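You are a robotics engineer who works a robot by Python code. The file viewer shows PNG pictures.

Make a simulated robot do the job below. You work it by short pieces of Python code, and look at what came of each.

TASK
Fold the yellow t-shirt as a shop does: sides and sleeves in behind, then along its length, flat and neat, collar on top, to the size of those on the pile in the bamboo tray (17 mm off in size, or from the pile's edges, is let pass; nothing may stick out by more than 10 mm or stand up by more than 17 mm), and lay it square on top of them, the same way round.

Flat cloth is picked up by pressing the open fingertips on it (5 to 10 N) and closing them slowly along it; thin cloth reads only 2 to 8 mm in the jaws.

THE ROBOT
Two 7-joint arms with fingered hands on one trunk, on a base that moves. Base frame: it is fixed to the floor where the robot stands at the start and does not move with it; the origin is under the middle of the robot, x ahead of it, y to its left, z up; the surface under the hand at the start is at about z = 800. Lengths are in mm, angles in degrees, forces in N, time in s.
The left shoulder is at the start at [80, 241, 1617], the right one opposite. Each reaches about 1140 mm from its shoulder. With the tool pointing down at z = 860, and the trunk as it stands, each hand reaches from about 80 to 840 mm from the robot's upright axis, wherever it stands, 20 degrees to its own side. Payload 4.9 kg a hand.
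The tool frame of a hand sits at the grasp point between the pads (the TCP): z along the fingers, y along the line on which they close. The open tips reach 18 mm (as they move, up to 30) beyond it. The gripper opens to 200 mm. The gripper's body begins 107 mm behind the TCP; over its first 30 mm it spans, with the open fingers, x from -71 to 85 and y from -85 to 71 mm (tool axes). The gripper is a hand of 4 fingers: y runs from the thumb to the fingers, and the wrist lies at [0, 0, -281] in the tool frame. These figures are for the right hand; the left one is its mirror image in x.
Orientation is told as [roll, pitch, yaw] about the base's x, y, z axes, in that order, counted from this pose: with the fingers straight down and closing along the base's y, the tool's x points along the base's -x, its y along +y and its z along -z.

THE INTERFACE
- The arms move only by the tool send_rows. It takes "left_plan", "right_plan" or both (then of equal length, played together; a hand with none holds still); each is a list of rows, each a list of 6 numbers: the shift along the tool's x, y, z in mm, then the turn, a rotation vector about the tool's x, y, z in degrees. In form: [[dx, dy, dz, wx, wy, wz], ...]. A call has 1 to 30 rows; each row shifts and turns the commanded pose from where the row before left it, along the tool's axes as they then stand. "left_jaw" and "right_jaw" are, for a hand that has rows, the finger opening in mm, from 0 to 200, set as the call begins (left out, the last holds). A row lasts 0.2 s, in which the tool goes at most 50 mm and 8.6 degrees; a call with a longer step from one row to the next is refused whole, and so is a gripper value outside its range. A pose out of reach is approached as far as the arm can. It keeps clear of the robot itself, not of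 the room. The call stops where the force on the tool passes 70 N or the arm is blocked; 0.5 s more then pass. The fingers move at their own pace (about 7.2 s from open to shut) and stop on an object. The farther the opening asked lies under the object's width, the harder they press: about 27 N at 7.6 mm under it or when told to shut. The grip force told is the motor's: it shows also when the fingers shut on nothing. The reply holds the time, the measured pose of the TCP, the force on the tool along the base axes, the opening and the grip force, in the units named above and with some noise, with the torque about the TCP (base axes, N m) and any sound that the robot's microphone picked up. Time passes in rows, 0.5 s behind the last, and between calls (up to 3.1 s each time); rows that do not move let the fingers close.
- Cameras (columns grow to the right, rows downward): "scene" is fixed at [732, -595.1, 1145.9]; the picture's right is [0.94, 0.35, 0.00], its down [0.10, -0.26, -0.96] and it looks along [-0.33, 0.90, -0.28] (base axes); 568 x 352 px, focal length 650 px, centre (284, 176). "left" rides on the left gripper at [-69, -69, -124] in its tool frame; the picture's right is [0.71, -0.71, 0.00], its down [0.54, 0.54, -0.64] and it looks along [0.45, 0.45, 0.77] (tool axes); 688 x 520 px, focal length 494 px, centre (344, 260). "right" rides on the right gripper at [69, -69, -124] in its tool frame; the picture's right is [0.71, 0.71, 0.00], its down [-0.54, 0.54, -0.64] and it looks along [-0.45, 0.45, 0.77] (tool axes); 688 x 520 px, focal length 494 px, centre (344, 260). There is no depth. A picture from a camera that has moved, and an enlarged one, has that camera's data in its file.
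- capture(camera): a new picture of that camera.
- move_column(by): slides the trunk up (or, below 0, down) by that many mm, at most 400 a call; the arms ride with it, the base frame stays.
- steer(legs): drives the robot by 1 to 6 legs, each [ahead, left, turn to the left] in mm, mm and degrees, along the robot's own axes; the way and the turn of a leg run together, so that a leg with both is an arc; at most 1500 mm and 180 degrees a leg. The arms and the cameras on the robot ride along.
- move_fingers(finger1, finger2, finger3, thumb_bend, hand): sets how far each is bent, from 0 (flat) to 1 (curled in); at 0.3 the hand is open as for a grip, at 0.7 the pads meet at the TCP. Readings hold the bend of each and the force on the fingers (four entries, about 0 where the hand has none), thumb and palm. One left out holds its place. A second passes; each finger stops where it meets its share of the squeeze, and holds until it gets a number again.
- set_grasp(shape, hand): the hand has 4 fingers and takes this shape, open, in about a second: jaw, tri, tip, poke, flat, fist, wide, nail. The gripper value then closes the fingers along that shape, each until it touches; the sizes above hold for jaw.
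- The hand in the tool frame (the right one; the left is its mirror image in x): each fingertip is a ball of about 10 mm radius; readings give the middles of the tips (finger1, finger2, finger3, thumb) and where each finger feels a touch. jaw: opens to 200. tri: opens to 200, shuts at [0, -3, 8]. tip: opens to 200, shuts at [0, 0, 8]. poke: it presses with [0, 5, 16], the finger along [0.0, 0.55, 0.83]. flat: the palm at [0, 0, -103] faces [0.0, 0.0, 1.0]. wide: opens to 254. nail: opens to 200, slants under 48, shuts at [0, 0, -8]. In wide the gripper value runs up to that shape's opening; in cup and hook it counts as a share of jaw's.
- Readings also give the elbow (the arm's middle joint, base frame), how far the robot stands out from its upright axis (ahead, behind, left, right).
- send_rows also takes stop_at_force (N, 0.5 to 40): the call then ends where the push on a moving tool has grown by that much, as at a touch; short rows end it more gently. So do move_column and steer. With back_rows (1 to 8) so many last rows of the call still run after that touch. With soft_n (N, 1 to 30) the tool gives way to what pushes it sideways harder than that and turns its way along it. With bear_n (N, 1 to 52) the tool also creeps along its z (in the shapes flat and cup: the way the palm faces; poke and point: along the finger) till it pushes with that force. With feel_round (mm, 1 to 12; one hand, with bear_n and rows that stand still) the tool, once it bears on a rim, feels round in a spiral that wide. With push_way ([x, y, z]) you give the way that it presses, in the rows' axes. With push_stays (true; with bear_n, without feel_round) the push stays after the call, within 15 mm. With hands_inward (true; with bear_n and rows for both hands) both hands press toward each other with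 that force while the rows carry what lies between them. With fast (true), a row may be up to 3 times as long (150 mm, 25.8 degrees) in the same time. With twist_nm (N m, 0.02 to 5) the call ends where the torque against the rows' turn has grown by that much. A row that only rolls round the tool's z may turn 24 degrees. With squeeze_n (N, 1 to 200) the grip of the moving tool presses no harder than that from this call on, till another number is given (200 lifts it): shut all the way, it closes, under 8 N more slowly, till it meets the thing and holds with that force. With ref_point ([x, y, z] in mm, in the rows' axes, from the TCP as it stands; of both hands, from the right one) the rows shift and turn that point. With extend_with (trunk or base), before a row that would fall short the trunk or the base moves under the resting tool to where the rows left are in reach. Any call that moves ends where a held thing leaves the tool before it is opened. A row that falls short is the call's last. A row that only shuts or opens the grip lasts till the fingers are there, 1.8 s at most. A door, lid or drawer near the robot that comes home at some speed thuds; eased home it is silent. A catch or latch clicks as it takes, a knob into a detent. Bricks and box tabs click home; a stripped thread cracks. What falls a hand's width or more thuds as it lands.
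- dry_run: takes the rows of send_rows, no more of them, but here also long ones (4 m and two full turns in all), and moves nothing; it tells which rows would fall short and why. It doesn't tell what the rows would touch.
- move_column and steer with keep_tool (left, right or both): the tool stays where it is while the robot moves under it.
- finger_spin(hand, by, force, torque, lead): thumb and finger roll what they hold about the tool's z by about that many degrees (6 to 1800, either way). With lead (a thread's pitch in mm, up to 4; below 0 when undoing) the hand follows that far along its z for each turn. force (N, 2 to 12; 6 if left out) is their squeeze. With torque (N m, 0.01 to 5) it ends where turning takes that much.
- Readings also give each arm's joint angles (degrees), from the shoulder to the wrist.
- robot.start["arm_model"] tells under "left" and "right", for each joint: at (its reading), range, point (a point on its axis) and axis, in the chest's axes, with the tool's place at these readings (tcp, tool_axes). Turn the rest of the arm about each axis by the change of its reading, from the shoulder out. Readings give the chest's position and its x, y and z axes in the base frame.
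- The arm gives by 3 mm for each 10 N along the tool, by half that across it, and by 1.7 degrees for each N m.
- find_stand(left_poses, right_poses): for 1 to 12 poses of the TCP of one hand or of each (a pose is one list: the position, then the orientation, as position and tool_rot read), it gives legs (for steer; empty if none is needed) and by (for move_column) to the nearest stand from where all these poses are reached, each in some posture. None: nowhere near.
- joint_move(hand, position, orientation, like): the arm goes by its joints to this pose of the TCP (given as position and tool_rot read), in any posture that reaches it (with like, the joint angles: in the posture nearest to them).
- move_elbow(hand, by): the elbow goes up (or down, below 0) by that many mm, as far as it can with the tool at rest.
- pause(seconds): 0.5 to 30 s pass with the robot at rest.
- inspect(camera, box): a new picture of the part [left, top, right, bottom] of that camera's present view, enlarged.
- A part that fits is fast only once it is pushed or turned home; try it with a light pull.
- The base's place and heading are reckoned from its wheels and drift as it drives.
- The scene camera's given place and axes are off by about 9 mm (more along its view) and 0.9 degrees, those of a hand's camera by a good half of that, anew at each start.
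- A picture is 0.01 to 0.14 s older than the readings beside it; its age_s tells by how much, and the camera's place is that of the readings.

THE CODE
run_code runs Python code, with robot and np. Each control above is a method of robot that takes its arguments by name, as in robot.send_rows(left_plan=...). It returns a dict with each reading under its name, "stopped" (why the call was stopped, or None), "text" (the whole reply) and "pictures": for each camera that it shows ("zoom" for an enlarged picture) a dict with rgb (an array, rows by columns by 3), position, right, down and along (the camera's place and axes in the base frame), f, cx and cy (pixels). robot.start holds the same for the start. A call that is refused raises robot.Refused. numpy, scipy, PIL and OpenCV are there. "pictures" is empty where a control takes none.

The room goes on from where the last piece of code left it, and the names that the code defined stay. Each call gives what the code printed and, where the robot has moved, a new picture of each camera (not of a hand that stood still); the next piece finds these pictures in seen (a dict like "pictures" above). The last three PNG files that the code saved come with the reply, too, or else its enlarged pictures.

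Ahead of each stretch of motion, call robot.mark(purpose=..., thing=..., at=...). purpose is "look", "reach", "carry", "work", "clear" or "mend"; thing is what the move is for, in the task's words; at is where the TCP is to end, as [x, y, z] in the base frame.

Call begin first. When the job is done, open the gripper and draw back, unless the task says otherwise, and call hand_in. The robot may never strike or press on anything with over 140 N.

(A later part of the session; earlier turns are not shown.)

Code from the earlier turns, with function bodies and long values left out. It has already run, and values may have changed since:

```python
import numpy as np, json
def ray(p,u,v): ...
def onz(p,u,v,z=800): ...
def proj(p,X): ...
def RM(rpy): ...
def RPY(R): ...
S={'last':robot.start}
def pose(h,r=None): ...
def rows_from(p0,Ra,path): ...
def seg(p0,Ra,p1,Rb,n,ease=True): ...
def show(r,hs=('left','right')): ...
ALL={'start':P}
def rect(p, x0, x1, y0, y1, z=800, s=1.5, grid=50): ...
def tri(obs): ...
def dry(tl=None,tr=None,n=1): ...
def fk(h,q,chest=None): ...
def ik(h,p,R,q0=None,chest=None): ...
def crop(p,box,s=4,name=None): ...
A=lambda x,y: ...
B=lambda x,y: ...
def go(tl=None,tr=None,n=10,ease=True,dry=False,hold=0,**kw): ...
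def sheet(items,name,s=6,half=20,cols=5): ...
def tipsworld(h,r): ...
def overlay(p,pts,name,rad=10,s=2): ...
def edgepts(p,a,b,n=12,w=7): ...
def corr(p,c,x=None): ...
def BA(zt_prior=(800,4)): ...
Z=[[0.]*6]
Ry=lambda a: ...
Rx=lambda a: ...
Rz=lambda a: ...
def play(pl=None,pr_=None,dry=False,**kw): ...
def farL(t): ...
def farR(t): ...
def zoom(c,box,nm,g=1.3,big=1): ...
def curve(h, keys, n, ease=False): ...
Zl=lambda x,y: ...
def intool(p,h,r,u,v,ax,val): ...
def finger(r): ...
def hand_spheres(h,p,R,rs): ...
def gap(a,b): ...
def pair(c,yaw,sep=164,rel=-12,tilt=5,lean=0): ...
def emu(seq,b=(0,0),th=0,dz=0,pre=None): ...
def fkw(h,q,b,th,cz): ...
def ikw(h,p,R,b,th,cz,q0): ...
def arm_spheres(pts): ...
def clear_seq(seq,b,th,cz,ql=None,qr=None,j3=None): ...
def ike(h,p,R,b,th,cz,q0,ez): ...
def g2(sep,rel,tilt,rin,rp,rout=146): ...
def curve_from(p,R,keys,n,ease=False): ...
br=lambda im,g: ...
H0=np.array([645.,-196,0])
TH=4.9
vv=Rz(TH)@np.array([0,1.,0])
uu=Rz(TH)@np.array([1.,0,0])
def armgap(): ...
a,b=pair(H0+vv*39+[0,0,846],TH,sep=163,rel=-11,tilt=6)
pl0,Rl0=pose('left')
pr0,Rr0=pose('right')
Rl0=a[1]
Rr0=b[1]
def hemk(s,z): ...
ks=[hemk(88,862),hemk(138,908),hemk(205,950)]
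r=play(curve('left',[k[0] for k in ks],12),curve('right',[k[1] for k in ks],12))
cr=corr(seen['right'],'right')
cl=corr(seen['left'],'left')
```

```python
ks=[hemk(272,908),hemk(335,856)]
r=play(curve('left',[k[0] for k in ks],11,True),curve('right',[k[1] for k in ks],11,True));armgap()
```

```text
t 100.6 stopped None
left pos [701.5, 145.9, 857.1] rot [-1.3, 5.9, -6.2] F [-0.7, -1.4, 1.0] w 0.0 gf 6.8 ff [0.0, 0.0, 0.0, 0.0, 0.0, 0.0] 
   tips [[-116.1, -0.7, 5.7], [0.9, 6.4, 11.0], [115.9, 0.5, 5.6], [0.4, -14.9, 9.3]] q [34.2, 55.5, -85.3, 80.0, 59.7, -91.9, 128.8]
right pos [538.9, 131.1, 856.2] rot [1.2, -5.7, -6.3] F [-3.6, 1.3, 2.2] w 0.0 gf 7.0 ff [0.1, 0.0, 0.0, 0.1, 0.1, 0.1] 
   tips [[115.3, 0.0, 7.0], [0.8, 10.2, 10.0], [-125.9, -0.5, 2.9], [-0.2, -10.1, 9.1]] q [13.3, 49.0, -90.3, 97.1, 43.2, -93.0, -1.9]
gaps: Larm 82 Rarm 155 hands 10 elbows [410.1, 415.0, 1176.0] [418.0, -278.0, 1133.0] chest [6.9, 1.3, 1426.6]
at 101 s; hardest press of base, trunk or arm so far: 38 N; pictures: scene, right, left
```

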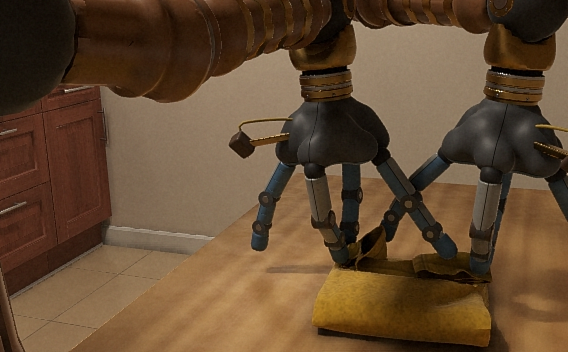

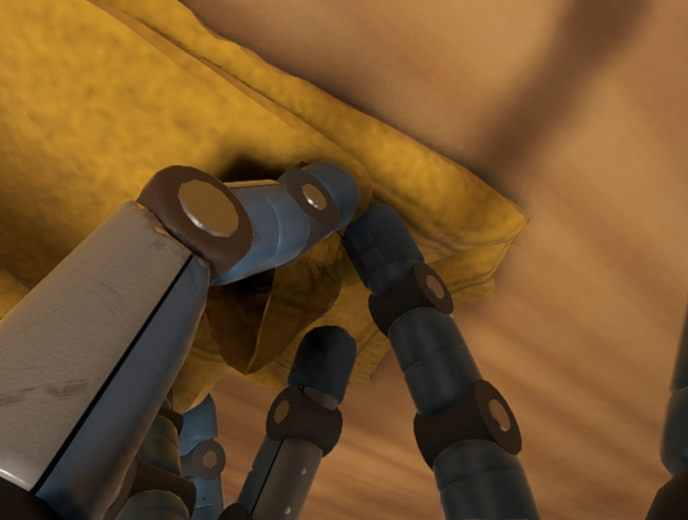

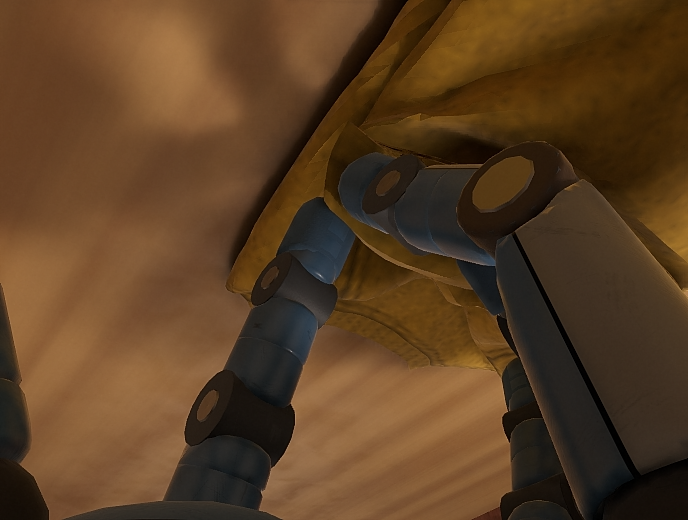

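```python
ALL['l2']=dict(seen)
cr=corr(seen['right'],'right');sc=corr(seen['scene'],'scene');cl=corr(seen['left'],'left')
z=zoom('scene',[300,220,510,352],'c.png',1.7,big=1.8)
for uv in [(312,324),(400,340),(488,346)]:
    print(uv,[onz(sc,*uv,zz).round(0).tolist() for zz in (800,805,810)])
print(onz(cr,528,221,812),onz(cr,494,296,803),onz(cl,227,289,805))
```

```text
(312, 324) [[534.0, 23.0, 800.0], [536.0, 14.0, 805.0], [539.0, 5.0, 810.0]]
(400, 340) [[631.0, 19.0, 800.0], [633.0, 10.0, 805.0], [634.0, 2.0, 810.0]]
(488, 346) [[719.0, 36.0, 800.0], [719.0, 27.0, 805.0], [719.0, 18.0, 810.0]]
[515.72073926 202.83233777 812.        ] [560.72858723 237.94838417 803.        ] [696.66835232 232.96047434 805.        ]
at 104 s; hardest press of base, trunk or arm so far: 38 N; pictures: c.png
```

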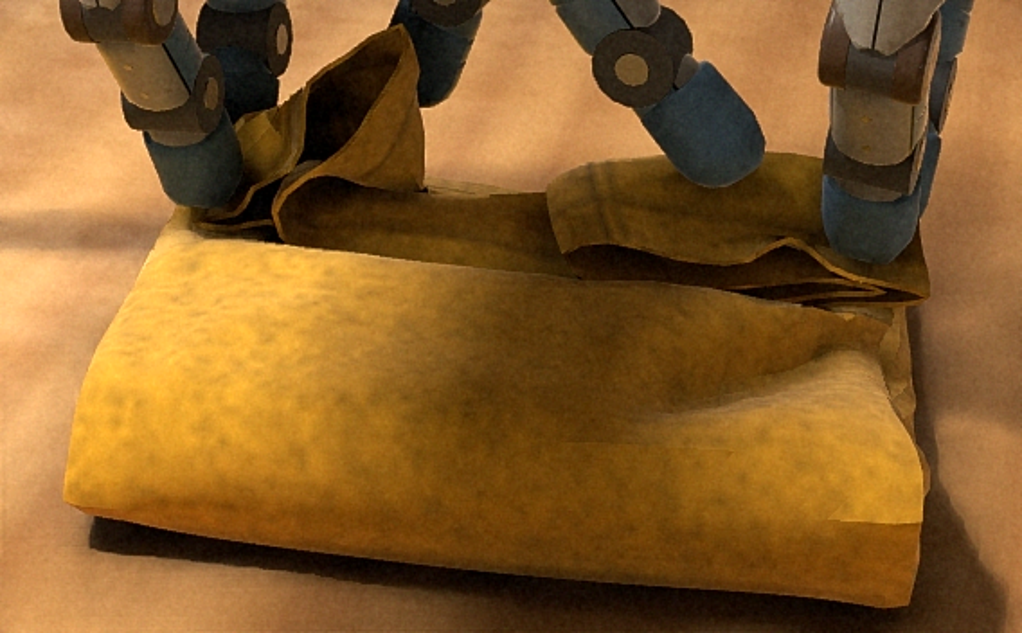

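```python
ks=[hemk(349,853)]
r=play(curve('left',[k[0] for k in ks],3),curve('right',[k[1] for k in ks],3))
robot.mark(purpose='clear',thing='hem of the yellow t-shirt',at=hemk(385,885)[0][0].round(0).tolist())
def spread(k,d): return (k[0][0]+uu*d,k[0][1]),(k[1][0]-uu*d,k[1][1])
ks=[spread(hemk(366,853),1),spread(hemk(388,860),3),spread(hemk(385,888),5)]
pl,Rl=pose('left');pq,Rq=pose('right')
r=play([(pl,Rl)]*2+curve('left',[k[0] for k in ks],9),[(pq,Rq)]*2+curve('right',[k[1] for k in ks],9),left_jaw=44,right_jaw=44);armgap()
```

```text
t 108.6 stopped None
left pos [701.1, 159.1, 853.1] rot [-1.3, 5.9, -6.2] F [0.0, -0.5, 0.8] w 0.0 gf 7.4 ff [0.1, 0.1, 0.1, 0.0, 0.0, 0.1] 
   tips [[-116.1, -0.7, 5.7], [0.9, 6.4, 11.0], [115.9, 0.5, 5.6], [0.4, -14.9, 9.3]] q [35.6, 55.6, -86.2, 80.1, 59.9, -91.2, 127.9]
right pos [537.5, 144.3, 852.7] rot [1.2, -6.1, -5.8] F [-1.8, -1.5, 1.3] w 0.0 gf 6.9 ff [0.0, 0.1, 0.1, 0.0, 0.1, 0.0] 
   tips [[115.3, 0.0, 7.0], [0.8, 10.2, 10.0], [-126.1, 0.2, 2.5], [-0.2, -10.1, 9.1]] q [11.3, 49.0, -89.8, 95.6, 42.8, -92.4, -1.8]
t 112.6 stopped None
left pos [702.7, 196.1, 888.0] rot [-0.7, 5.7, -6.2] F [-0.4, -0.8, 0.3] w 44.7 gf 0.0 ff [0.0, 0.0, 0.0, 0.0, 0.0, 0.1] 
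   tips [[-146.4, 0.2, -12.4], [0.2, 32.0, 8.0], [145.2, -0.1, -13.1], [0.0, -32.4, 7.1]] q [39.5, 57.5, -85.4, 83.9, 60.9, -94.7, 126.9]
right pos [530.5, 179.1, 887.6] rot [1.1, -6.0, -6.3] F [0.2, 2.0, -0.8] w 45.4 gf 0.1 ff [0.0, 0.0, 0.0, 0.0, 0.0, 0.1] 
   tips [[145.5, 0.2, -13.1], [0.4, 32.1, 7.8], [-140.4, 0.3, -7.9], [0.2, -32.4, 8.3]] q [5.6, 51.3, -85.9, 95.2, 45.3, -95.4, 1.5]
gaps: Larm 79 Rarm 164 hands 10 elbows [399.0, 450.0, 1189.0] [433.0, -234.0, 1149.0] chest [6.9, 2.0, 1426.2]
at 113 s; hardest press of base, trunk or arm so far: 38 N; pictures: scene, right, left
```

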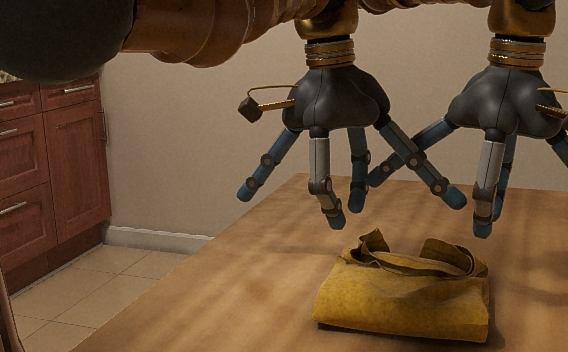

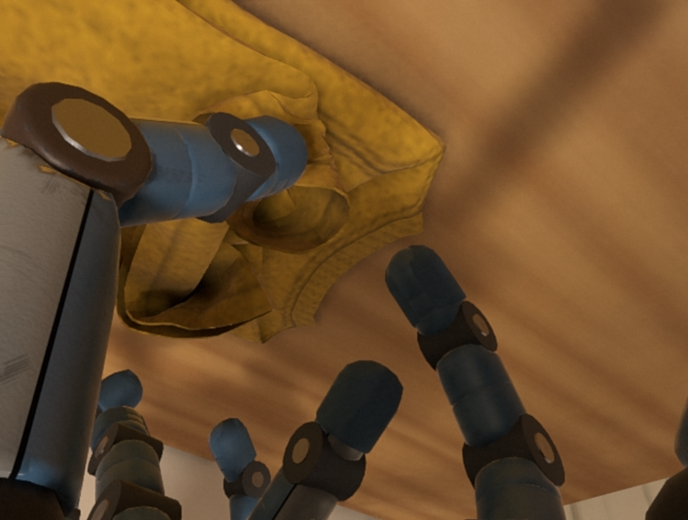

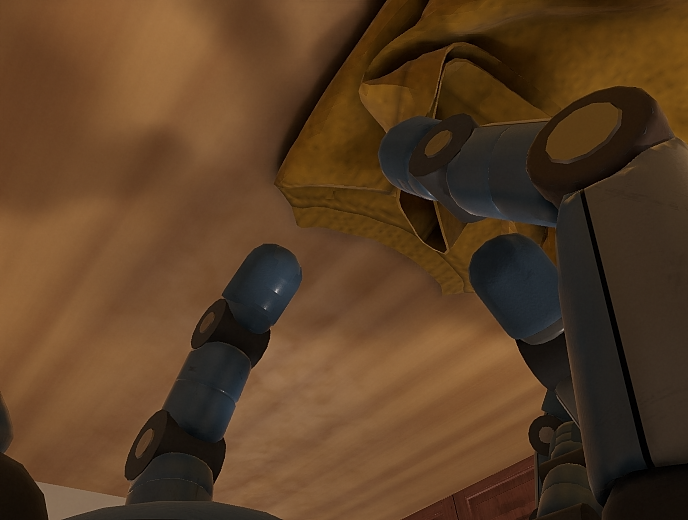

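```python
ALL['l3']=dict(seen)
cr=corr(seen['right'],'right');sc=corr(seen['scene'],'scene');cl=corr(seen['left'],'left')
zoom('scene',[300,210,510,352],'a.png',1.7,big=1.8)
zoom('right',[100,40,470,360],'b.png',1.6,big=1.6)
zoom('left',[260,0,600,300],'c.png',2.0,big=1.6)
```

```text
at 113 s; hardest press of base, trunk or arm so far: 38 N; pictures: a.png, b.png, c.png
```

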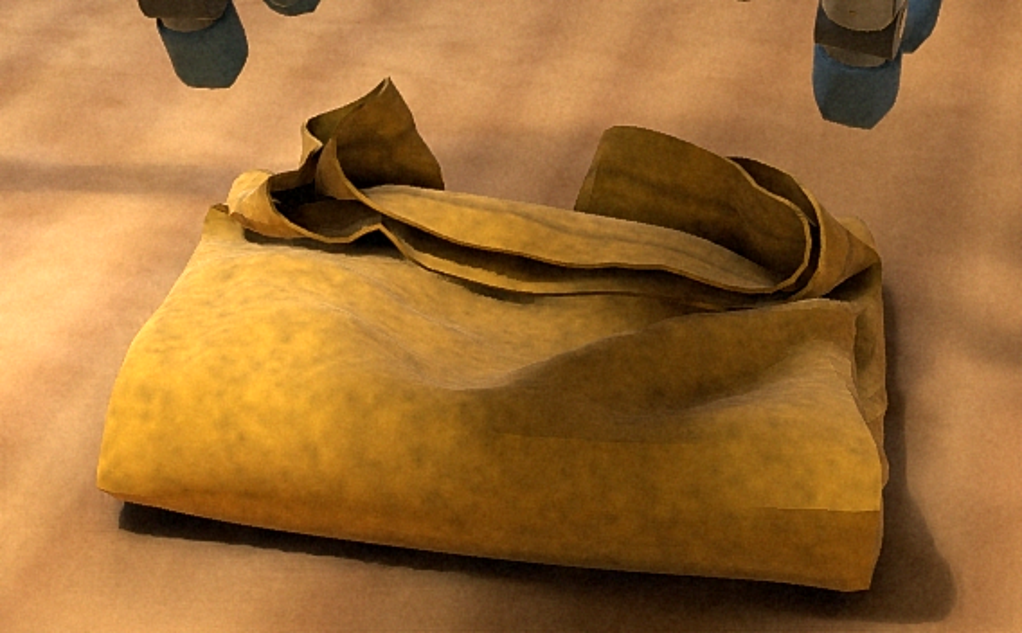

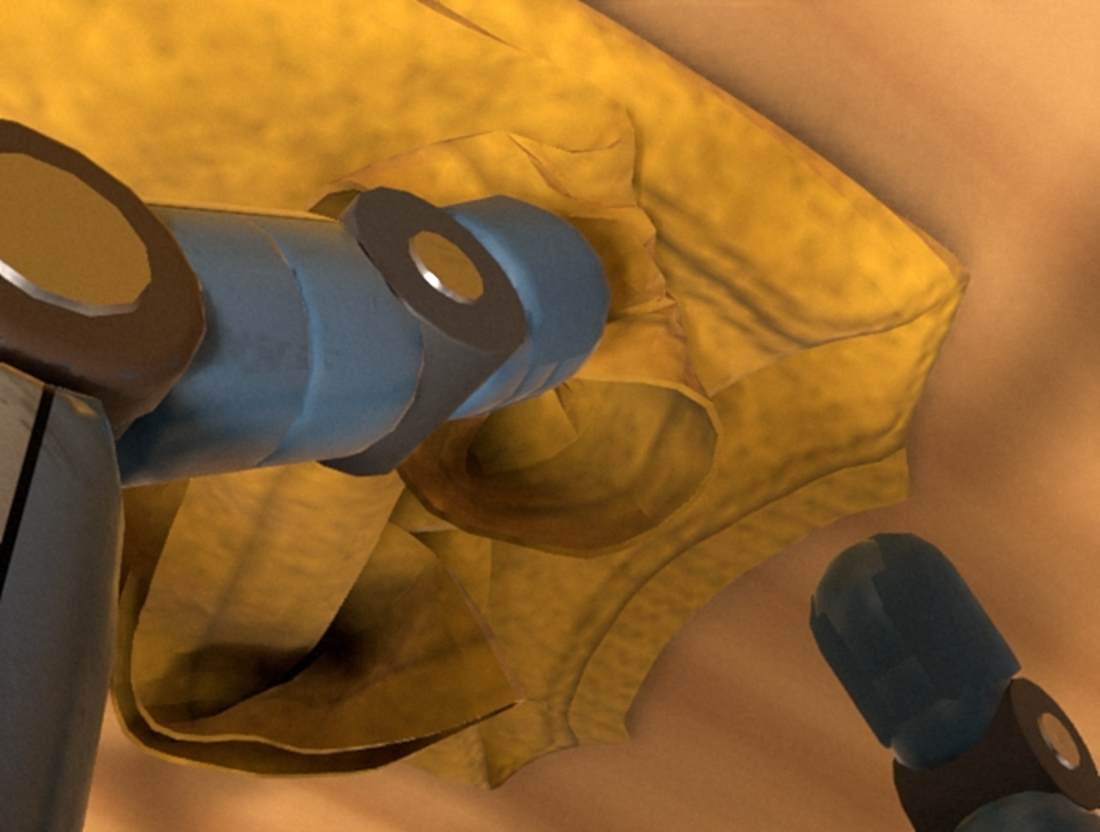

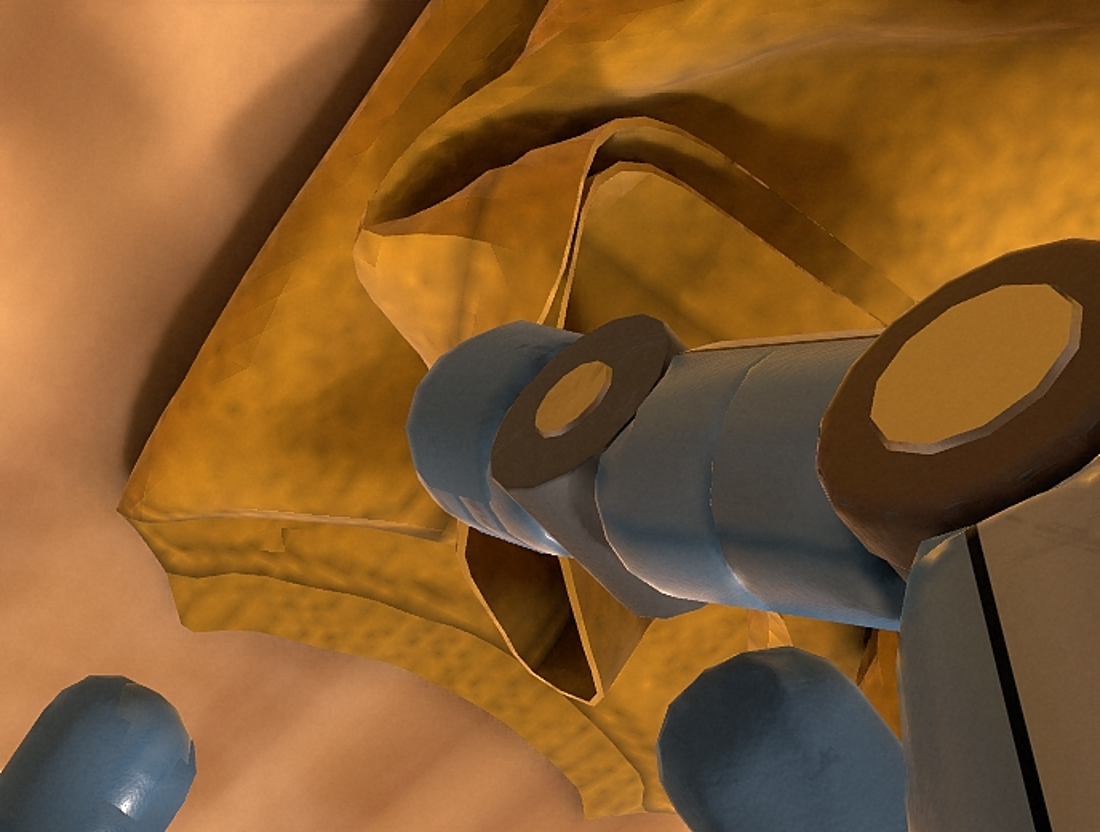

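```python
def zc(c,box):
    z=robot.inspect(camera=c,box=box)['pictures']['zoom'];return corr(z,c)
zs=zc('scene',[300,210,510,352]);zr=zc('right',[100,40,470,360]);zl=zc('left',[260,0,600,300])
s_=lambda x,y:(zs,x/1.8,y/1.8);r_=lambda x,y:(zr,x/1.6,y/1.6);l_=lambda x,y:(zl,x/1.6,y/1.6)
def uv_(X): d=np.array(X)-H0;return round(d@uu),round(d@vv),round(X[2])
for n,o in [('far corner',[s_(878,255),l_(365,228)]),('far flap tip',[s_(608,127),r_(522,700),l_(597,703)]),('near flap tip',[s_(387,80),r_(590,555)]),('hem far bend',[s_(790,297),l_(635,118),r_(118,690)]),('hem far bend2',[s_(775,291),l_(630,165),r_(140,700)]),('near hem low',[s_(245,228),r_(510,132)]),('near side bump',[s_(215,207),r_(630,115)]),('near hem2',[s_(345,241),r_(335,183)]),('far shoulder',[l_(118,512),r_(492,788)]),('far collar tip',[l_(183,628),r_(628,742)]),('near collar tip',[l_(584,815),r_(907,497)])]:
    X,e=tri(o);print(n,X,e,uv_(X))
for zz in (820,828,836): print(zz,'hem mid',uv_(onz(*s_(520,293),zz)),'ridge',uv_(onz(*s_(850,303),zz)),'near sh',uv_(onz(*r_(968,275),zz-10)))
for p_ in [(98,485),(500,553),(868,590)]: print([uv_(onz(*s_(*p_),zz)) for zz in (800,805,810)])
br(rect(cr,480,780,20,280,z=830,s=3.2,grid=20),1.5).save('a.png')
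br(rect(cl,480,780,20,280,z=830,s=3.2,grid=20),1.9).save('b.png')
```

```text
far corner [709.1 166.3 831.9] [0.9, 0.9] (95, 356, 832)
far flap tip [629.7 203.3 843.9] [2.4, 1.7, 2.1] (19, 399, 844)
near flap tip [570.2 183.2 860.8] [0.0, 0.0] (-42, 384, 861)
hem far bend [691.  137.6 832.7] [4.2, 3.3, 5.9] (74, 328, 833)
hem far bend2 [687.5 141.8 833.5] [5.6, 3.2, 7.2] (71, 333, 834)
near hem low [538.5 141.4 827. ] [1.3, 1.3] (-77, 345, 827)
near side bump [525.9 153.8 826.6] [1.9, 1.9] (-89, 359, 827)
near hem2 [566.3 127.1 829.7] [6.1, 6.1] (-51, 329, 830)
far shoulder [703.1 235.7 809.7] [0.1, 0.1] (95, 425, 810)
far collar tip [674.2 257.2 799.5] [0.2, 0.2] (68, 449, 800)
near collar tip [566.5 250.8 798.7] [0.9, 0.9] (-40, 452, 799)
820 hem mid (1, 336, 820) ridge (87, 350, 820) near sh (-92, 422, 810)
828 hem mid (2, 318, 828) ridge (87, 332, 828) near sh (-95, 418, 818)
836 hem mid (4, 300, 836) ridge (86, 313, 836) near sh (-99, 415, 826)
[(-95, 239, 800), (-92, 230, 805), (-90, 221, 810)]
[(6, 229, 800), (7, 220, 805), (7, 211, 810)]
[(90, 232, 800), (90, 223, 805), (89, 214, 810)]
at 113 s; hardest press of base, trunk or arm so far: 38 N; pictures: a.png, b.png
```

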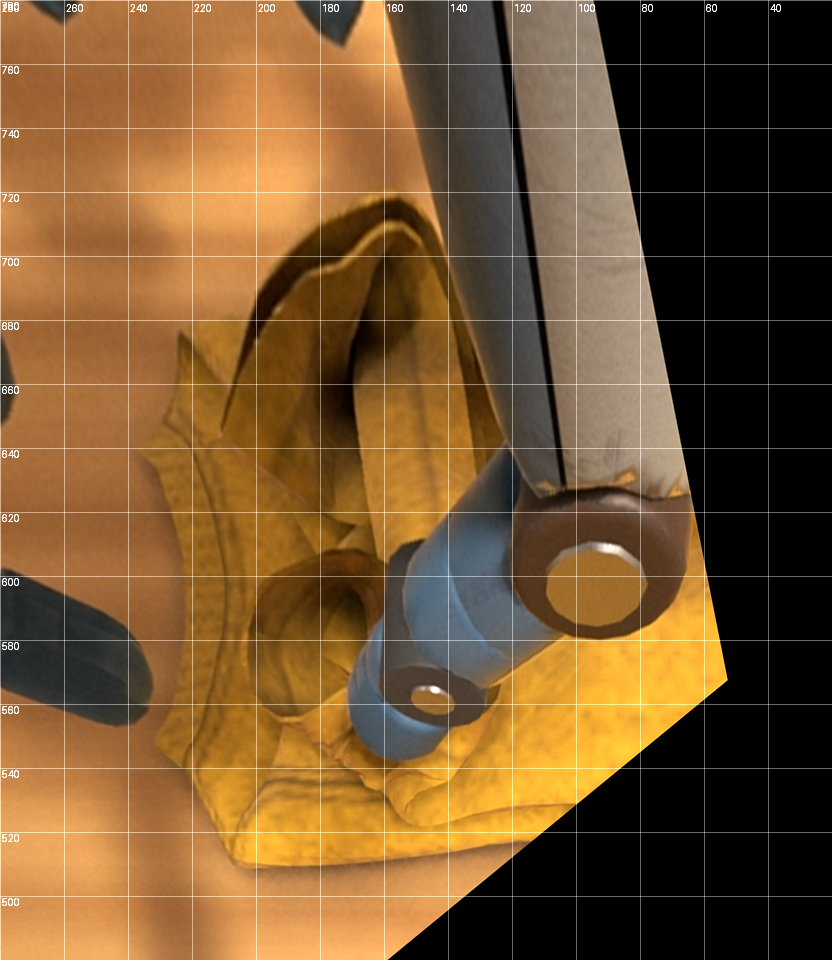

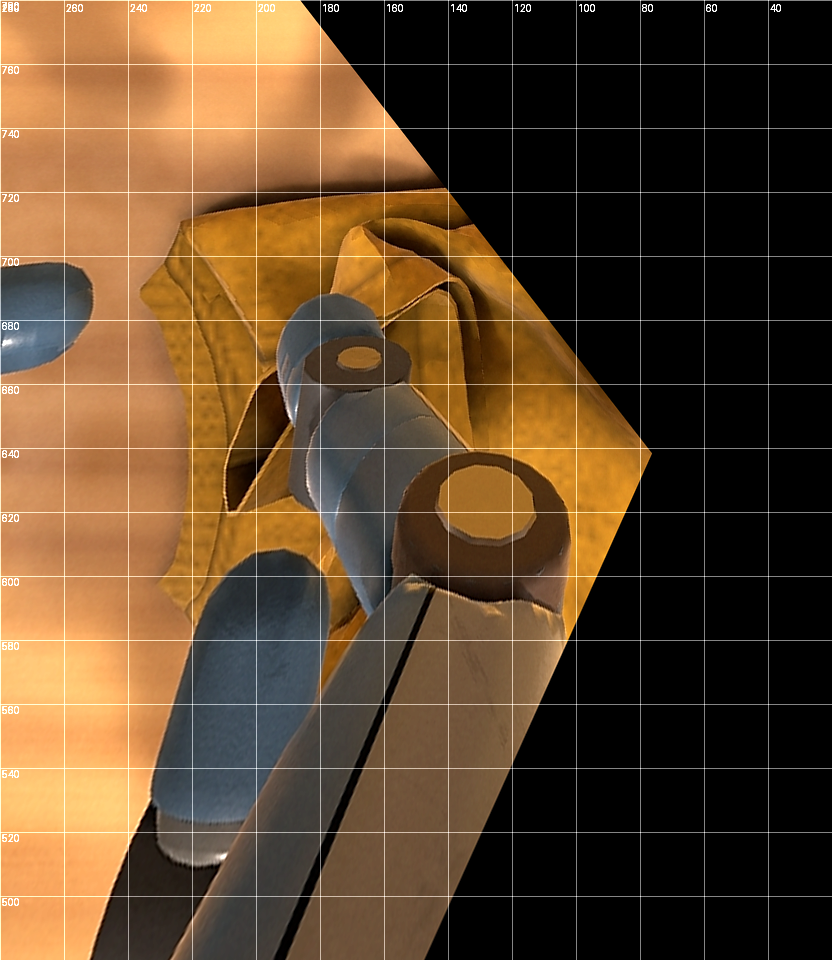

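```python
def thumbs(s,z,r=65,sep=152,rel=-14,uc=-2):
    off=Rz(TH+rel)@np.array([0,r,0.])
    c=H0+vv*s+uu*uc+off+[0,0,z];return pair(c,TH,sep=sep,rel=rel,tilt=6)
for rp in (32,45,55,65): print(rp,g2(152,-14,6,146,rp),g2(162,-12.5,6,146,rp),g2(172,-11,6,146,rp))
k0=thumbs(312,868,sep=160,rel=-13);k1=thumbs(310,836);k2=thumbs(365,834);k3=thumbs(420,830)
print([t.round(0) for t in (k0[0][0],k0[1][0],k1[0][0],k1[1][0])],pose('left')[0])
L=curve('left',[k0[0]],11,True);Rr=curve('right',[k0[1]],11,True)
L+=seg(*k0[0],*k1[0],3,False)+seg(*k1[0],*k2[0],7,False);Rr+=seg(*k0[1],*k1[1],3,False)+seg(*k1[1],*k2[1],7,False)
gs=[round(gap(hand_spheres('left',*x,[146,min(65,32+2.8*i),146,min(65,32+2.8*i)]),hand_spheres('right',*y,[146,min(65,32+2.8*i),146,min(65,32+2.8*i)]))) for i,(x,y) in enumerate(zip(L,Rr))];print(gs)
if min(gs)>=5:
    robot.mark(purpose='mend',thing='folded-back hem of the yellow t-shirt',at=k3[0][0].round(0).tolist())
    r=play(L,Rr,left_jaw=110,right_jaw=110);armgap()
```

```text
32 -3 2 10
45 4 9 10
55 11 15 10
65 17 17 10
[array([705., 186., 868.]), array([546., 172., 868.]), array([703., 183., 836.]), array([551., 170., 836.])] [702.7 196.1 888. ]
[9, 9, 9, 10, 10, 11, 11, 12, 14, 15, 17, 17, 18, 17, 17, 17, 17, 17, 17, 17, 17]
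t 117.3 stopped None
left pos [696.7, 238.0, 834.2] rot [-1.8, 5.8, -8.9] F [0.6, -0.9, 0.9] w 109.2 gf 0.0 ff [0.1, 0.0, 0.0, 0.0, 0.0, 0.0] 
   tips [[-146.4, 0.2, -12.4], [-0.3, 65.4, 7.5], [145.2, -0.1, -13.1], [0.3, -63.8, 8.9]] q [43.4, 55.0, -88.3, 80.1, 59.4, -89.8, 118.6]
right pos [546.0, 224.9, 834.5] rot [1.3, -5.8, -8.8] F [-3.2, 1.9, 0.8] w 110.2 gf 0.0 ff [0.1, 0.1, 0.0, 0.0, 0.0, 0.1] 
   tips [[145.5, 0.2, -13.1], [0.7, 64.9, 7.8], [-145.4, 0.5, -13.9], [-0.5, -64.6, 8.3]] q [-2.6, 50.4, -83.6, 81.9, 43.9, -88.4, 1.1]
gaps: Larm 55 Rarm 142 hands 17 elbows [375.0, 463.0, 1172.0] [425.0, -184.0, 1145.0] chest [6.7, 2.9, 1427.0]
at 117 s; hardest press of base, trunk or arm so far: 38 N; pictures: scene, right, left
```

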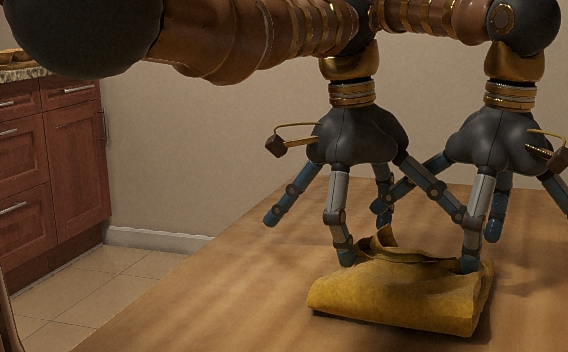

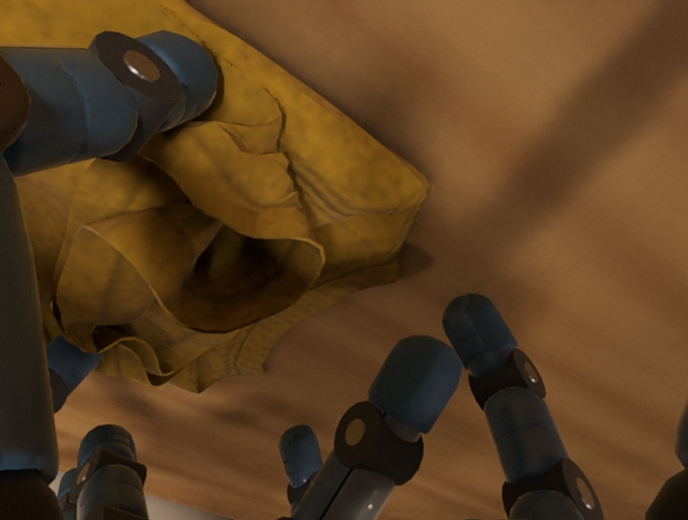

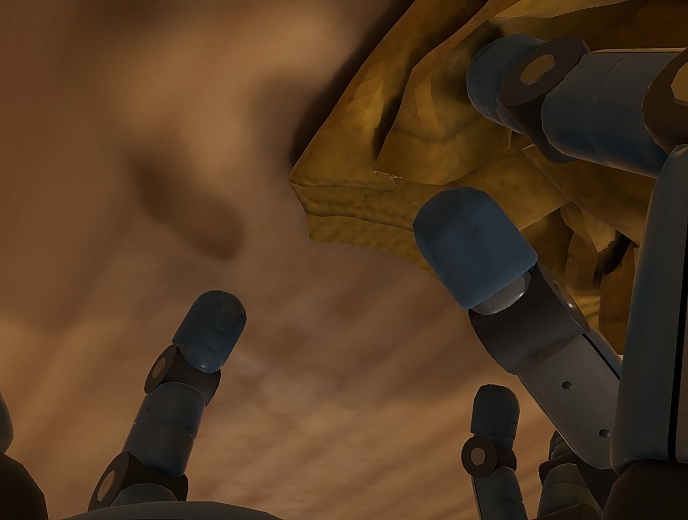

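```python
ALL['l4']=dict(seen)
cr=corr(seen['right'],'right');sc=corr(seen['scene'],'scene');cl=corr(seen['left'],'left')
zs=corr(zoom('scene',[295,210,520,350],'a.png',1.7,big=1.8),'scene')
br(rect(cr,480,780,20,320,z=815,s=3.2,grid=20),1.6).save('b.png')
br(rect(cl,480,780,20,320,z=815,s=3.2,grid=20),2.1).save('c.png')
for uv in [(307,306),(390,325),(470,337)]: print(onz(sc,*uv,807).round(0))
print(tri([(cr,199,393),(cl,288,179)]),tri([(cr,266,372),(cl,310,240)]),onz(cr,430,183,812),onz(cr,398,281,800))
```

```text
[519.  49. 807.]
[618.  35. 807.]
[700.  36. 807.]
(array([714.4, 239.6, 809.9]), [0.3, 0.3]) (array([687.1, 265.8, 798.5]), [0.0, 0.0]) [526.11196471 241.46966855 812.        ] [579.84353297 273.05558621 800.        ]
at 117 s; hardest press of base, trunk or arm so far: 38 N; pictures: a.png, b.png, c.png
```

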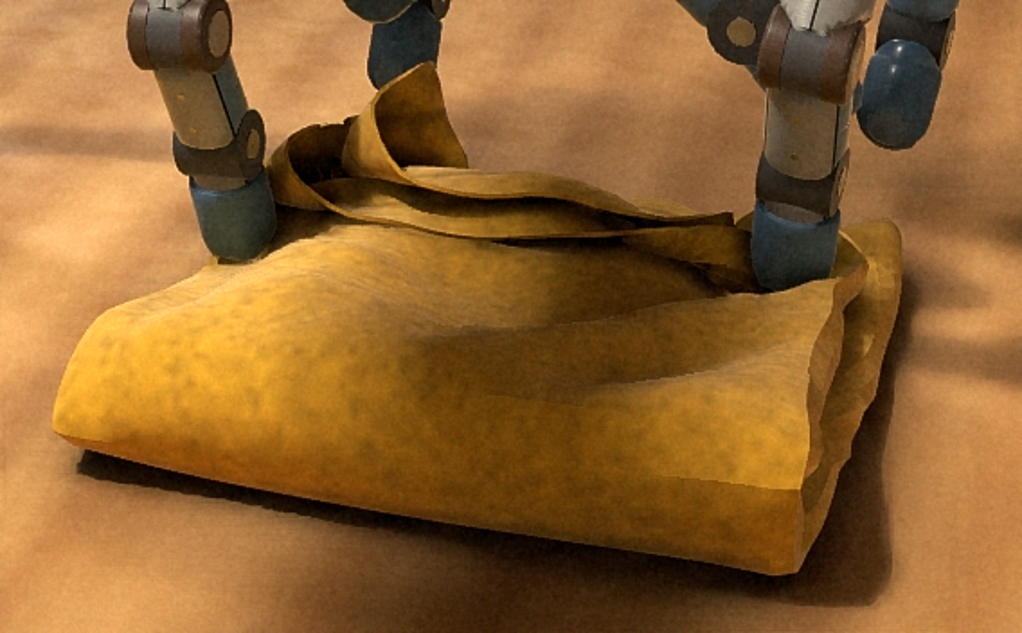

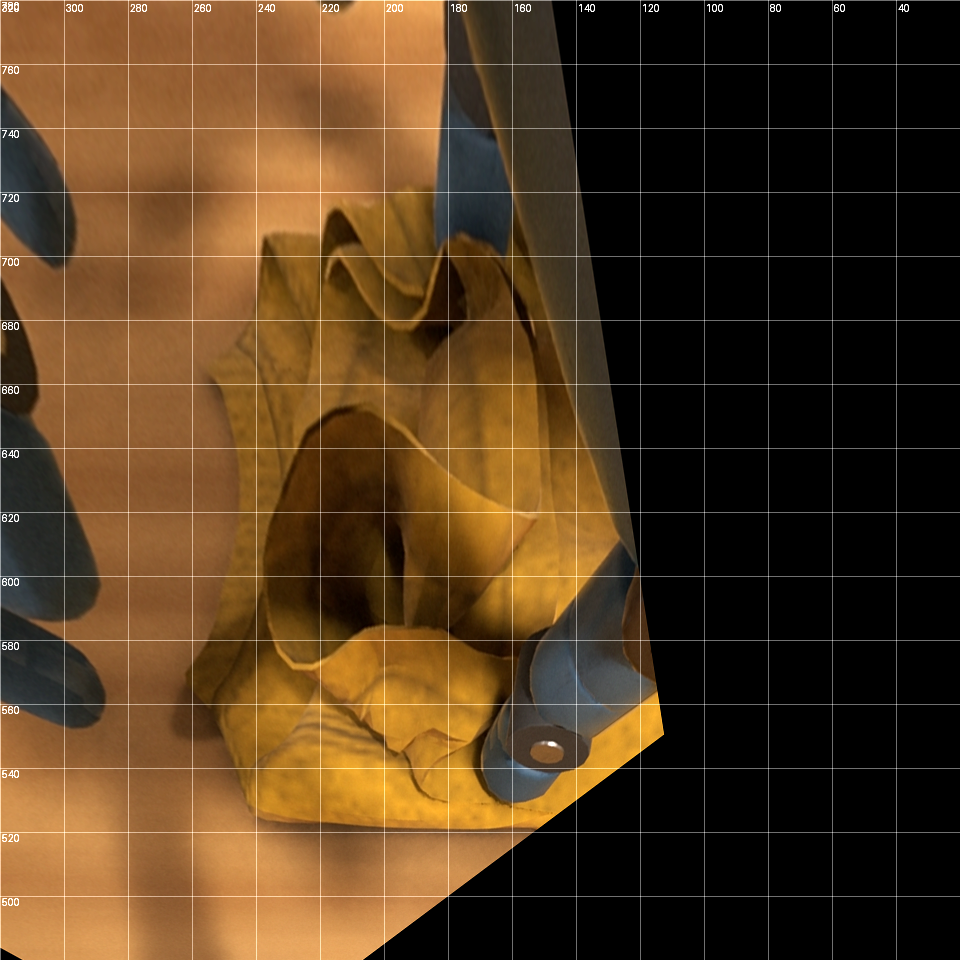

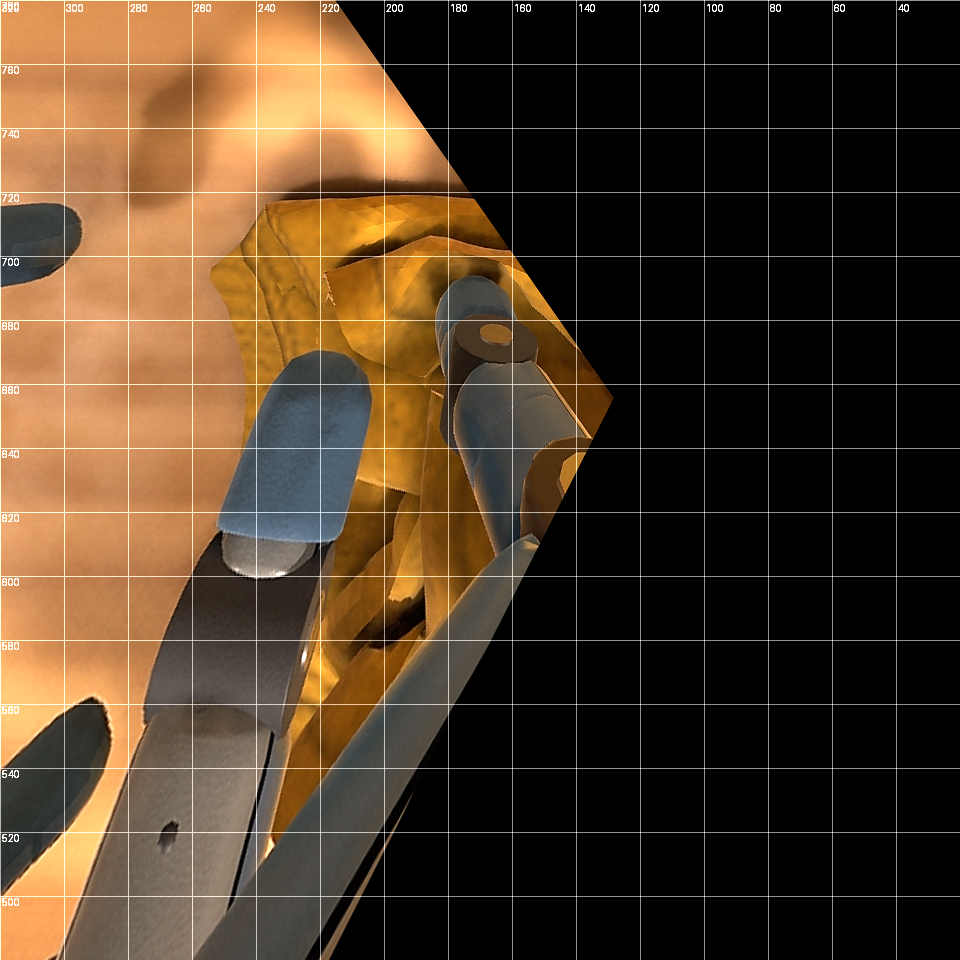

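```python
pl,Rl=pose('left');pq,Rq=pose('right')
RS=RM([0,0,-72]);RP=RM([0,0,-3])
PIN=np.array([596,-38,0.]);SC0=np.array([601,134,0.]);SC1=np.array([608,250,0.])
L=seg(pl,Rl,pl+[8,0,55],Rl,3,False);Rr=seg(pq,Rq,pq+[-8,0,55],Rq,3,False)
L+=curve_from(*L[-1],[([715,235,895],RM([0,0,-14])),([665,195,895],RM([0,0,-45])),(SC0+[0,0,872],RS)],20)
Rr+=curve_from(*Rr[-1],[([525,115,895],RM([0,-2,-7])),([555,15,885],RP),(PIN+[0,0,858],RP)],20)
def gl(L,Rr,wl0,wl1,wr0,wr1):
    f=lambda a,b,i:(min(b,a+5.5*i) if b>a else max(b,a-5.5*i))/2+10
    return [round(gap(hand_spheres('left',*x,[146,f(wl0,wl1,i)]*2),hand_spheres('right',*y,[146,f(wr0,wr1,i)]*2))) for i,(x,y) in enumerate(zip(L,Rr))]
print(gl(L,Rr,110,54,110,200))
L2=seg(SC0+[0,0,872],RS,SC0+[0,0,831],RS,3,False)+seg(SC0+[0,0,831],RS,SC1+[0,0,829],RS,14,False)
print(gl(L2,[(PIN+[0,0,821],RP)]*17,54,54,200,200))
play(L,Rr,dry=True)
```

```text
[18, 17, 17, 6, 5, 10, 19, 30, 41, 52, 59, 68, 79, 72, 55, 41, 29, 18, 5, -3, -8, -6, 0]
[10, 3, -1, 6, 8, 10, 13, 15, 17, 19, 22, 24, 26, 28, 32, 36, 41]
every row is in reach
left fingertips at the last pose, as now bent (base frame): [[646.0, -5.0, 884.0], [663.0, 154.0, 863.0], [556.0, 273.0, 885.0], [540.0, 114.0, 862.0]]
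right fingertips at the last pose, as now bent (base frame): [[449.0, -30.0, 870.0], [599.0, 26.0, 849.0], [741.0, -47.0, 870.0], [591.0, -104.0, 849.0]]
at 117 s; hardest press of base, trunk or arm so far: 38 N; pictures: scene
```

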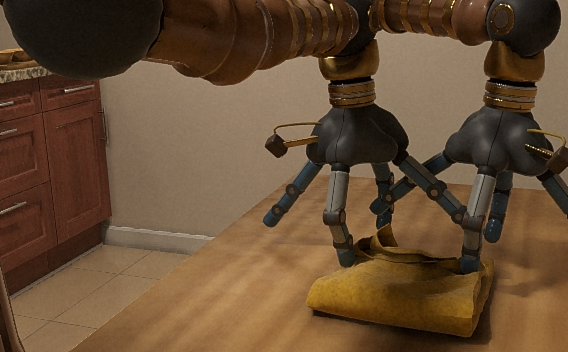

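```python
best=[]
for ys in (-80,-72,-64,-56):
  for yp in (-35,-25,-15,-3):
    RS=RM([0,0,ys]);RP=RM([0,0,yp]);PIN=np.array([603,64,0.])-Rz(yp)@np.array([0,110,0.])
    L2=seg(SC0+[0,0,880],RS,SC0+[0,0,831],RS,3,False)+seg(SC0+[0,0,831],RS,SC1+[0,0,829],RS,8,False)
    g=min(gl(L2,[(PIN+[0,0,821],RP)]*11,54,54,200,200));g1=gl([(SC0+[0,0,872],RS)],[(PIN+[0,0,858],RP)],54,54,200,200)[0]
    best.append((ys,yp,g,g1))
print(best)
```

```text
[(-80, -35, -13, -12), (-80, -25, -3, -2), (-80, -15, -2, -1), (-80, -3, -8, -7), (-72, -35, -20, -18), (-72, -25, -12, -11), (-72, -15, -4, -3), (-72, -3, 6, 6), (-64, -35, -19, -17), (-64, -25, -15, -14), (-64, -15, -11, -9), (-64, -3, -3, -2), (-56, -35, -18, -16), (-56, -25, -16, -15), (-56, -15, -13, -11), (-56, -3, -8, -7)]
at 117 s; hardest press of base, trunk or arm so far: 38 N; pictures: none, as the robot has not moved
```

```python
best=[]
for ys in (-95,-103,-110,-118):
  for yp in (-3,10,20,30):
    RS=RM([0,0,ys]);RP=RM([0,0,yp]);PIN=np.array([606,64,0.])-Rz(yp)@np.array([0,110,0.])
    L2=seg(SC0+[0,0,880],RS,SC0+[0,0,831],RS,3,False)+seg(SC0+[0,0,831],RS,SC1+[0,0,829],RS,8,False)
    g=min(gl(L2,[(PIN+[0,0,821],RP)]*11,54,54,200,200));g1=gl([(SC0+[0,0,872],RS)],[(PIN+[0,0,858],RP)],54,54,200,200)[0]
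    best.append((ys,yp,g,g1))
print(best)
```

```text
[(-95, -3, -13, -12), (-95, 10, -10, -5), (-95, 20, -9, -1), (-95, 30, -9, 4), (-103, -3, 1, 1), (-103, 10, 7, 8), (-103, 20, 9, 13), (-103, 30, 10, 15), (-110, -3, 13, 13), (-110, 10, 18, 19), (-110, 20, 20, 22), (-110, 30, 23, 25), (-118, -3, 25, 27), (-118, 10, 29, 30), (-118, 20, 32, 33), (-118, 30, 34, 35)]
at 117 s; hardest press of base, trunk or arm so far: 38 N; pictures: none, as the robot has not moved
```

```python
pl,Rl=pose('left');pq,Rq=pose('right')
RS=RM([0,0,-110]);RP=RM([0,0,10]);PIN=np.array([604,64,0.])-Rz(10)@np.array([0,110,0.]);SC1=np.array([608,252,0.])
L=seg(pl,Rl,pl+[10,0,55],Rl,3,False);Rr=seg(pq,Rq,pq+[-10,0,55],Rq,3,False)
L+=curve_from(*L[-1],[([722,245,895],RM([0,0,-25])),([670,215,895],RM([0,0,-70])),(SC0+[0,0,875],RS)],20)
Rr+=curve_from(*Rr[-1],[([520,110,895],RM([0,-2,-6])),([560,5,888],RM([0,0,2])),(PIN+[0,0,860],RP)],20)
gs=gl(L,Rr,110,54,110,200);print(gs)
if min(gs)>=8:
    robot.mark(purpose='mend',thing='hold the yellow t-shirt down and turn its hem over',at=(PIN+[0,0,822]).round(0).tolist())
    r=play(L,Rr,left_jaw=54,right_jaw=200)
    if r: armgap()
```

```text
[18, 18, 17, 7, 8, 17, 28, 41, 55, 67, 80, 95, 89, 75, 58, 48, 40, 38, 38, 20, -8, -6, 18]
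at 117 s; hardest press of base, trunk or arm so far: 38 N; pictures: none, as the robot has not moved
```

```python
L=seg(pl,Rl,pl+[16,0,55],Rl,3,False);Rr=seg(pq,Rq,pq+[-16,0,55],Rq,3,False)
L+=curve_from(*L[-1],[([725,255,895],RM([0,0,-35])),([665,255,895],RM([0,0,-85])),([620,205,890],RM([0,0,-110])),(SC0+[0,0,875],RS)],24)
Rr+=curve_from(*Rr[-1],[([515,120,895],RM([0,-2,-6])),([555,15,888],RM([0,0,2])),(PIN+[-15,0,872],RP),(PIN+[0,0,860],RP)],24)
gs=gl(L,Rr,110,54,110,200);print(gs)
if min(gs)>=8:
    robot.mark(purpose='mend',thing='hold the yellow t-shirt down and turn its hem over',at=(PIN+[0,0,822]).round(0).tolist())
    r=play(L,Rr,left_jaw=54,right_jaw=200)
    if r: armgap()
```

```text
[18, 17, 17, 15, 16, 24, 35, 51, 67, 86, 91, 83, 72, 64, 66, 74, 47, 22, 2, -9, 1, 8, 10, 12, 15, 17, 18]
at 117 s; hardest press of base, trunk or arm so far: 38 N; pictures: none, as the robot has not moved
```

```python
L=seg(pl,Rl,pl+[16,0,55],Rl,3,False);Rr=seg(pq,Rq,pq+[-16,0,55],Rq,3,False)
L+=curve_from(*L[-1],[([715,265,895],RM([0,0,-42])),([650,275,895],RM([0,0,-92])),([598,235,890],RM([0,0,-113])),(SC0+[0,0,875],RS)],24)
Rr+=curve_from(*Rr[-1],[([520,105,895],RM([0,-2,-6])),([575,-10,888],RM([0,0,4])),(PIN+[0,0,872],RP),(PIN+[0,0,860],RP)],24)
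gs=gl(L,Rr,110,54,110,200);print(gs)
if min(gs)>=8:
    robot.mark(purpose='mend',thing='hold the yellow t-shirt down and turn its hem over',at=(PIN+[0,0,822]).round(0).tolist())
    r=play(L,Rr,left_jaw=54,right_jaw=200)
    if r: armgap()
```

```text
[18, 17, 17, 11, 11, 24, 43, 65, 91, 96, 89, 85, 89, 97, 60, 40, 28, 26, 33, 42, 51, 49, 47, 40, 33, 25, 18]
t 123.4 stopped None
left pos [601.4, 133.5, 874.8] rot [-0.3, 0.3, -109.9] F [-0.3, -0.3, 1.2] w 53.3 gf 0.1 ff [0.1, 0.0, 0.0, 0.1, 0.0, 0.1] 
   tips [[-144.9, -0.3, -11.7], [-0.3, 37.2, 8.6], [144.1, -0.8, -12.1], [-0.3, -36.7, 8.6]] q [44.0, 63.8, -104.2, 104.5, 60.8, -84.5, 45.5]
right pos [622.0, -46.0, 859.0] rot [0.4, 0.0, 9.6] F [-1.7, 1.0, 1.8] w 199.7 gf 0.0 ff [0.0, 0.0, 0.0, 0.1, 0.0, 0.0] 
   tips [[145.5, 0.2, -13.1], [-0.3, 109.8, 8.5], [-145.4, 0.5, -13.9], [0.1, -110.2, 8.2]] q [33.2, 54.3, -93.8, 96.1, 54.0, -90.0, -35.7]
gaps: Larm 112 Rarm 109 hands 17 elbows [394.0, 487.0, 1221.0] [405.0, -404.0, 1164.0] chest [6.8, 0.6, 1426.8]
at 123 s; hardest press of base, trunk or arm so far: 38 N; pictures: scene, right, left
```

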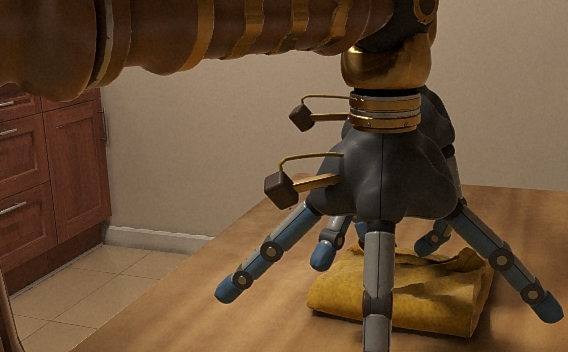

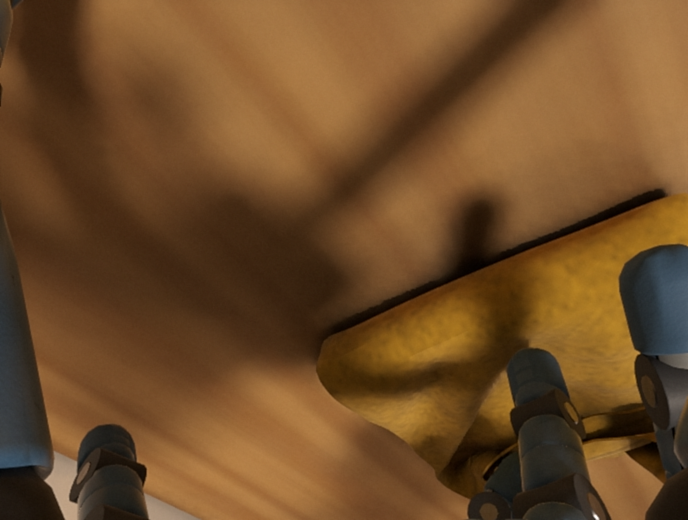

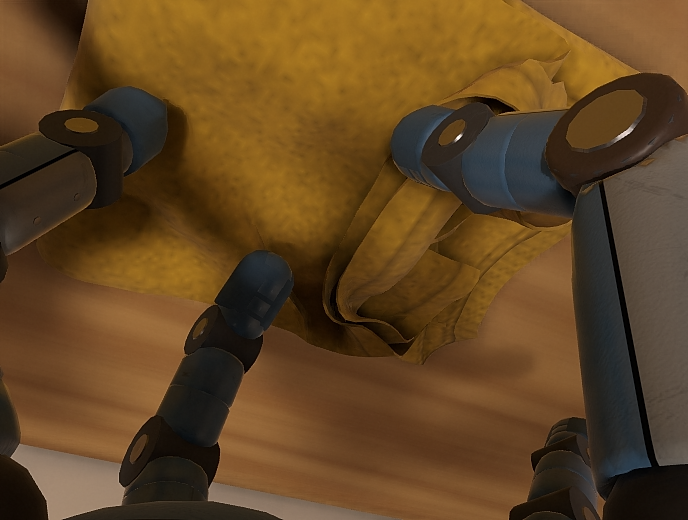

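```python
cl=corr(seen['left'],'left')
for uv in [(440,105),(385,165),(352,225),(326,290)]: print(onz(cl,*uv,832).round(0))
print([t.round(0).tolist() for t in tipsworld('left',S['last'])])
RP2=Rx(-1.8)@RP
r=play(curve('left',[(SC0+[0,-2,850],RS)],4),curve('right',[(PIN+[0,0,830],RP2)],4))
r=robot.send_rows(right_plan=Z*7,bear_n=8);show(r,('right',))
L=curve('left',[(SC0+[0,-3,831],RS)],2);L+=seg(*L[-1],[604.5,195,830],RS,8,False)
r=play(L,None)
```

```text
[562. 154. 832.]
[591. 148. 832.]
[622. 149. 832.]
[661. 154. 832.]
[[552.0, -3.0, 886.0], [636.0, 121.0, 866.0], [650.0, 269.0, 888.0], [567.0, 146.0, 866.0]]
t 124.6 stopped None
left pos [601.2, 131.9, 849.3] rot [-0.1, -0.2, -110.0] F [-0.3, -1.6, 1.2] w 53.3 gf 0.0 ff [0.1, 0.1, 0.1, 0.1, 0.1, 0.0] 
   tips [[-144.9, -0.3, -11.7], [-0.3, 37.2, 8.6], [144.1, -0.8, -12.1], [-0.3, -36.7, 8.6]] q [43.8, 62.6, -105.9, 102.4, 59.5, -81.9, 44.7]
right pos [623.4, -43.5, 829.9] rot [-2.1, 0.4, 10.0] F [-2.1, -0.4, 1.1] w 199.7 gf 0.1 ff [0.0, 0.0, 0.0, 0.1, 0.1, 0.1] 
   tips [[145.5, 0.2, -13.1], [-0.3, 109.8, 8.5], [-145.4, 0.5, -13.9], [0.1, -110.2, 8.2]] q [30.7, 54.1, -95.6, 92.2, 52.7, -88.6, -35.6]
t 126.7 stopped None
right pos [623.0, -43.6, 822.5] rot [-1.2, 0.4, 10.1] F [-1.4, -2.7, 6.8] w 199.3 gf 0.0 ff [0.1, 0.0, 0.0, 0.0, 0.0, 0.1] 
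   tips [[145.5, 0.2, -13.1], [-0.3, 109.8, 8.5], [-145.4, 0.5, -13.9], [0.1, -110.2, 8.2]] q [31.2, 53.4, -95.7, 91.6, 52.6, -87.4, -36.5]
t 129.5 stopped None
left pos [604.8, 195.8, 831.0] rot [0.3, 0.0, -110.4] F [-1.0, -1.7, 1.4] w 54.6 gf 0.1 ff [0.0, 0.1, 0.1, 0.1, 0.0, 0.0] 
   tips [[-144.9, -0.3, -11.7], [0.7, 36.0, 8.8], [144.1, -0.8, -12.1], [-0.3, -36.7, 8.6]] q [50.6, 63.2, -108.8, 101.9, 58.9, -78.8, 38.4]
right pos [622.9, -42.0, 822.4] rot [-1.1, 0.4, 10.0] F [-1.6, 0.1, 6.1] w 199.9 gf 0.0 ff [0.0, 0.1, 0.0, 0.0, 0.0, 0.1] 
   tips [[145.5, 0.2, -13.1], [0.0, 111.2, 8.3], [-145.4, 0.5, -13.9], [0.1, -110.2, 8.2]] q [31.1, 53.4, -95.7, 91.6, 52.6, -87.3, -36.5]
at 130 s; hardest press of base, trunk or arm so far: 38 N; pictures: scene, right, left
```

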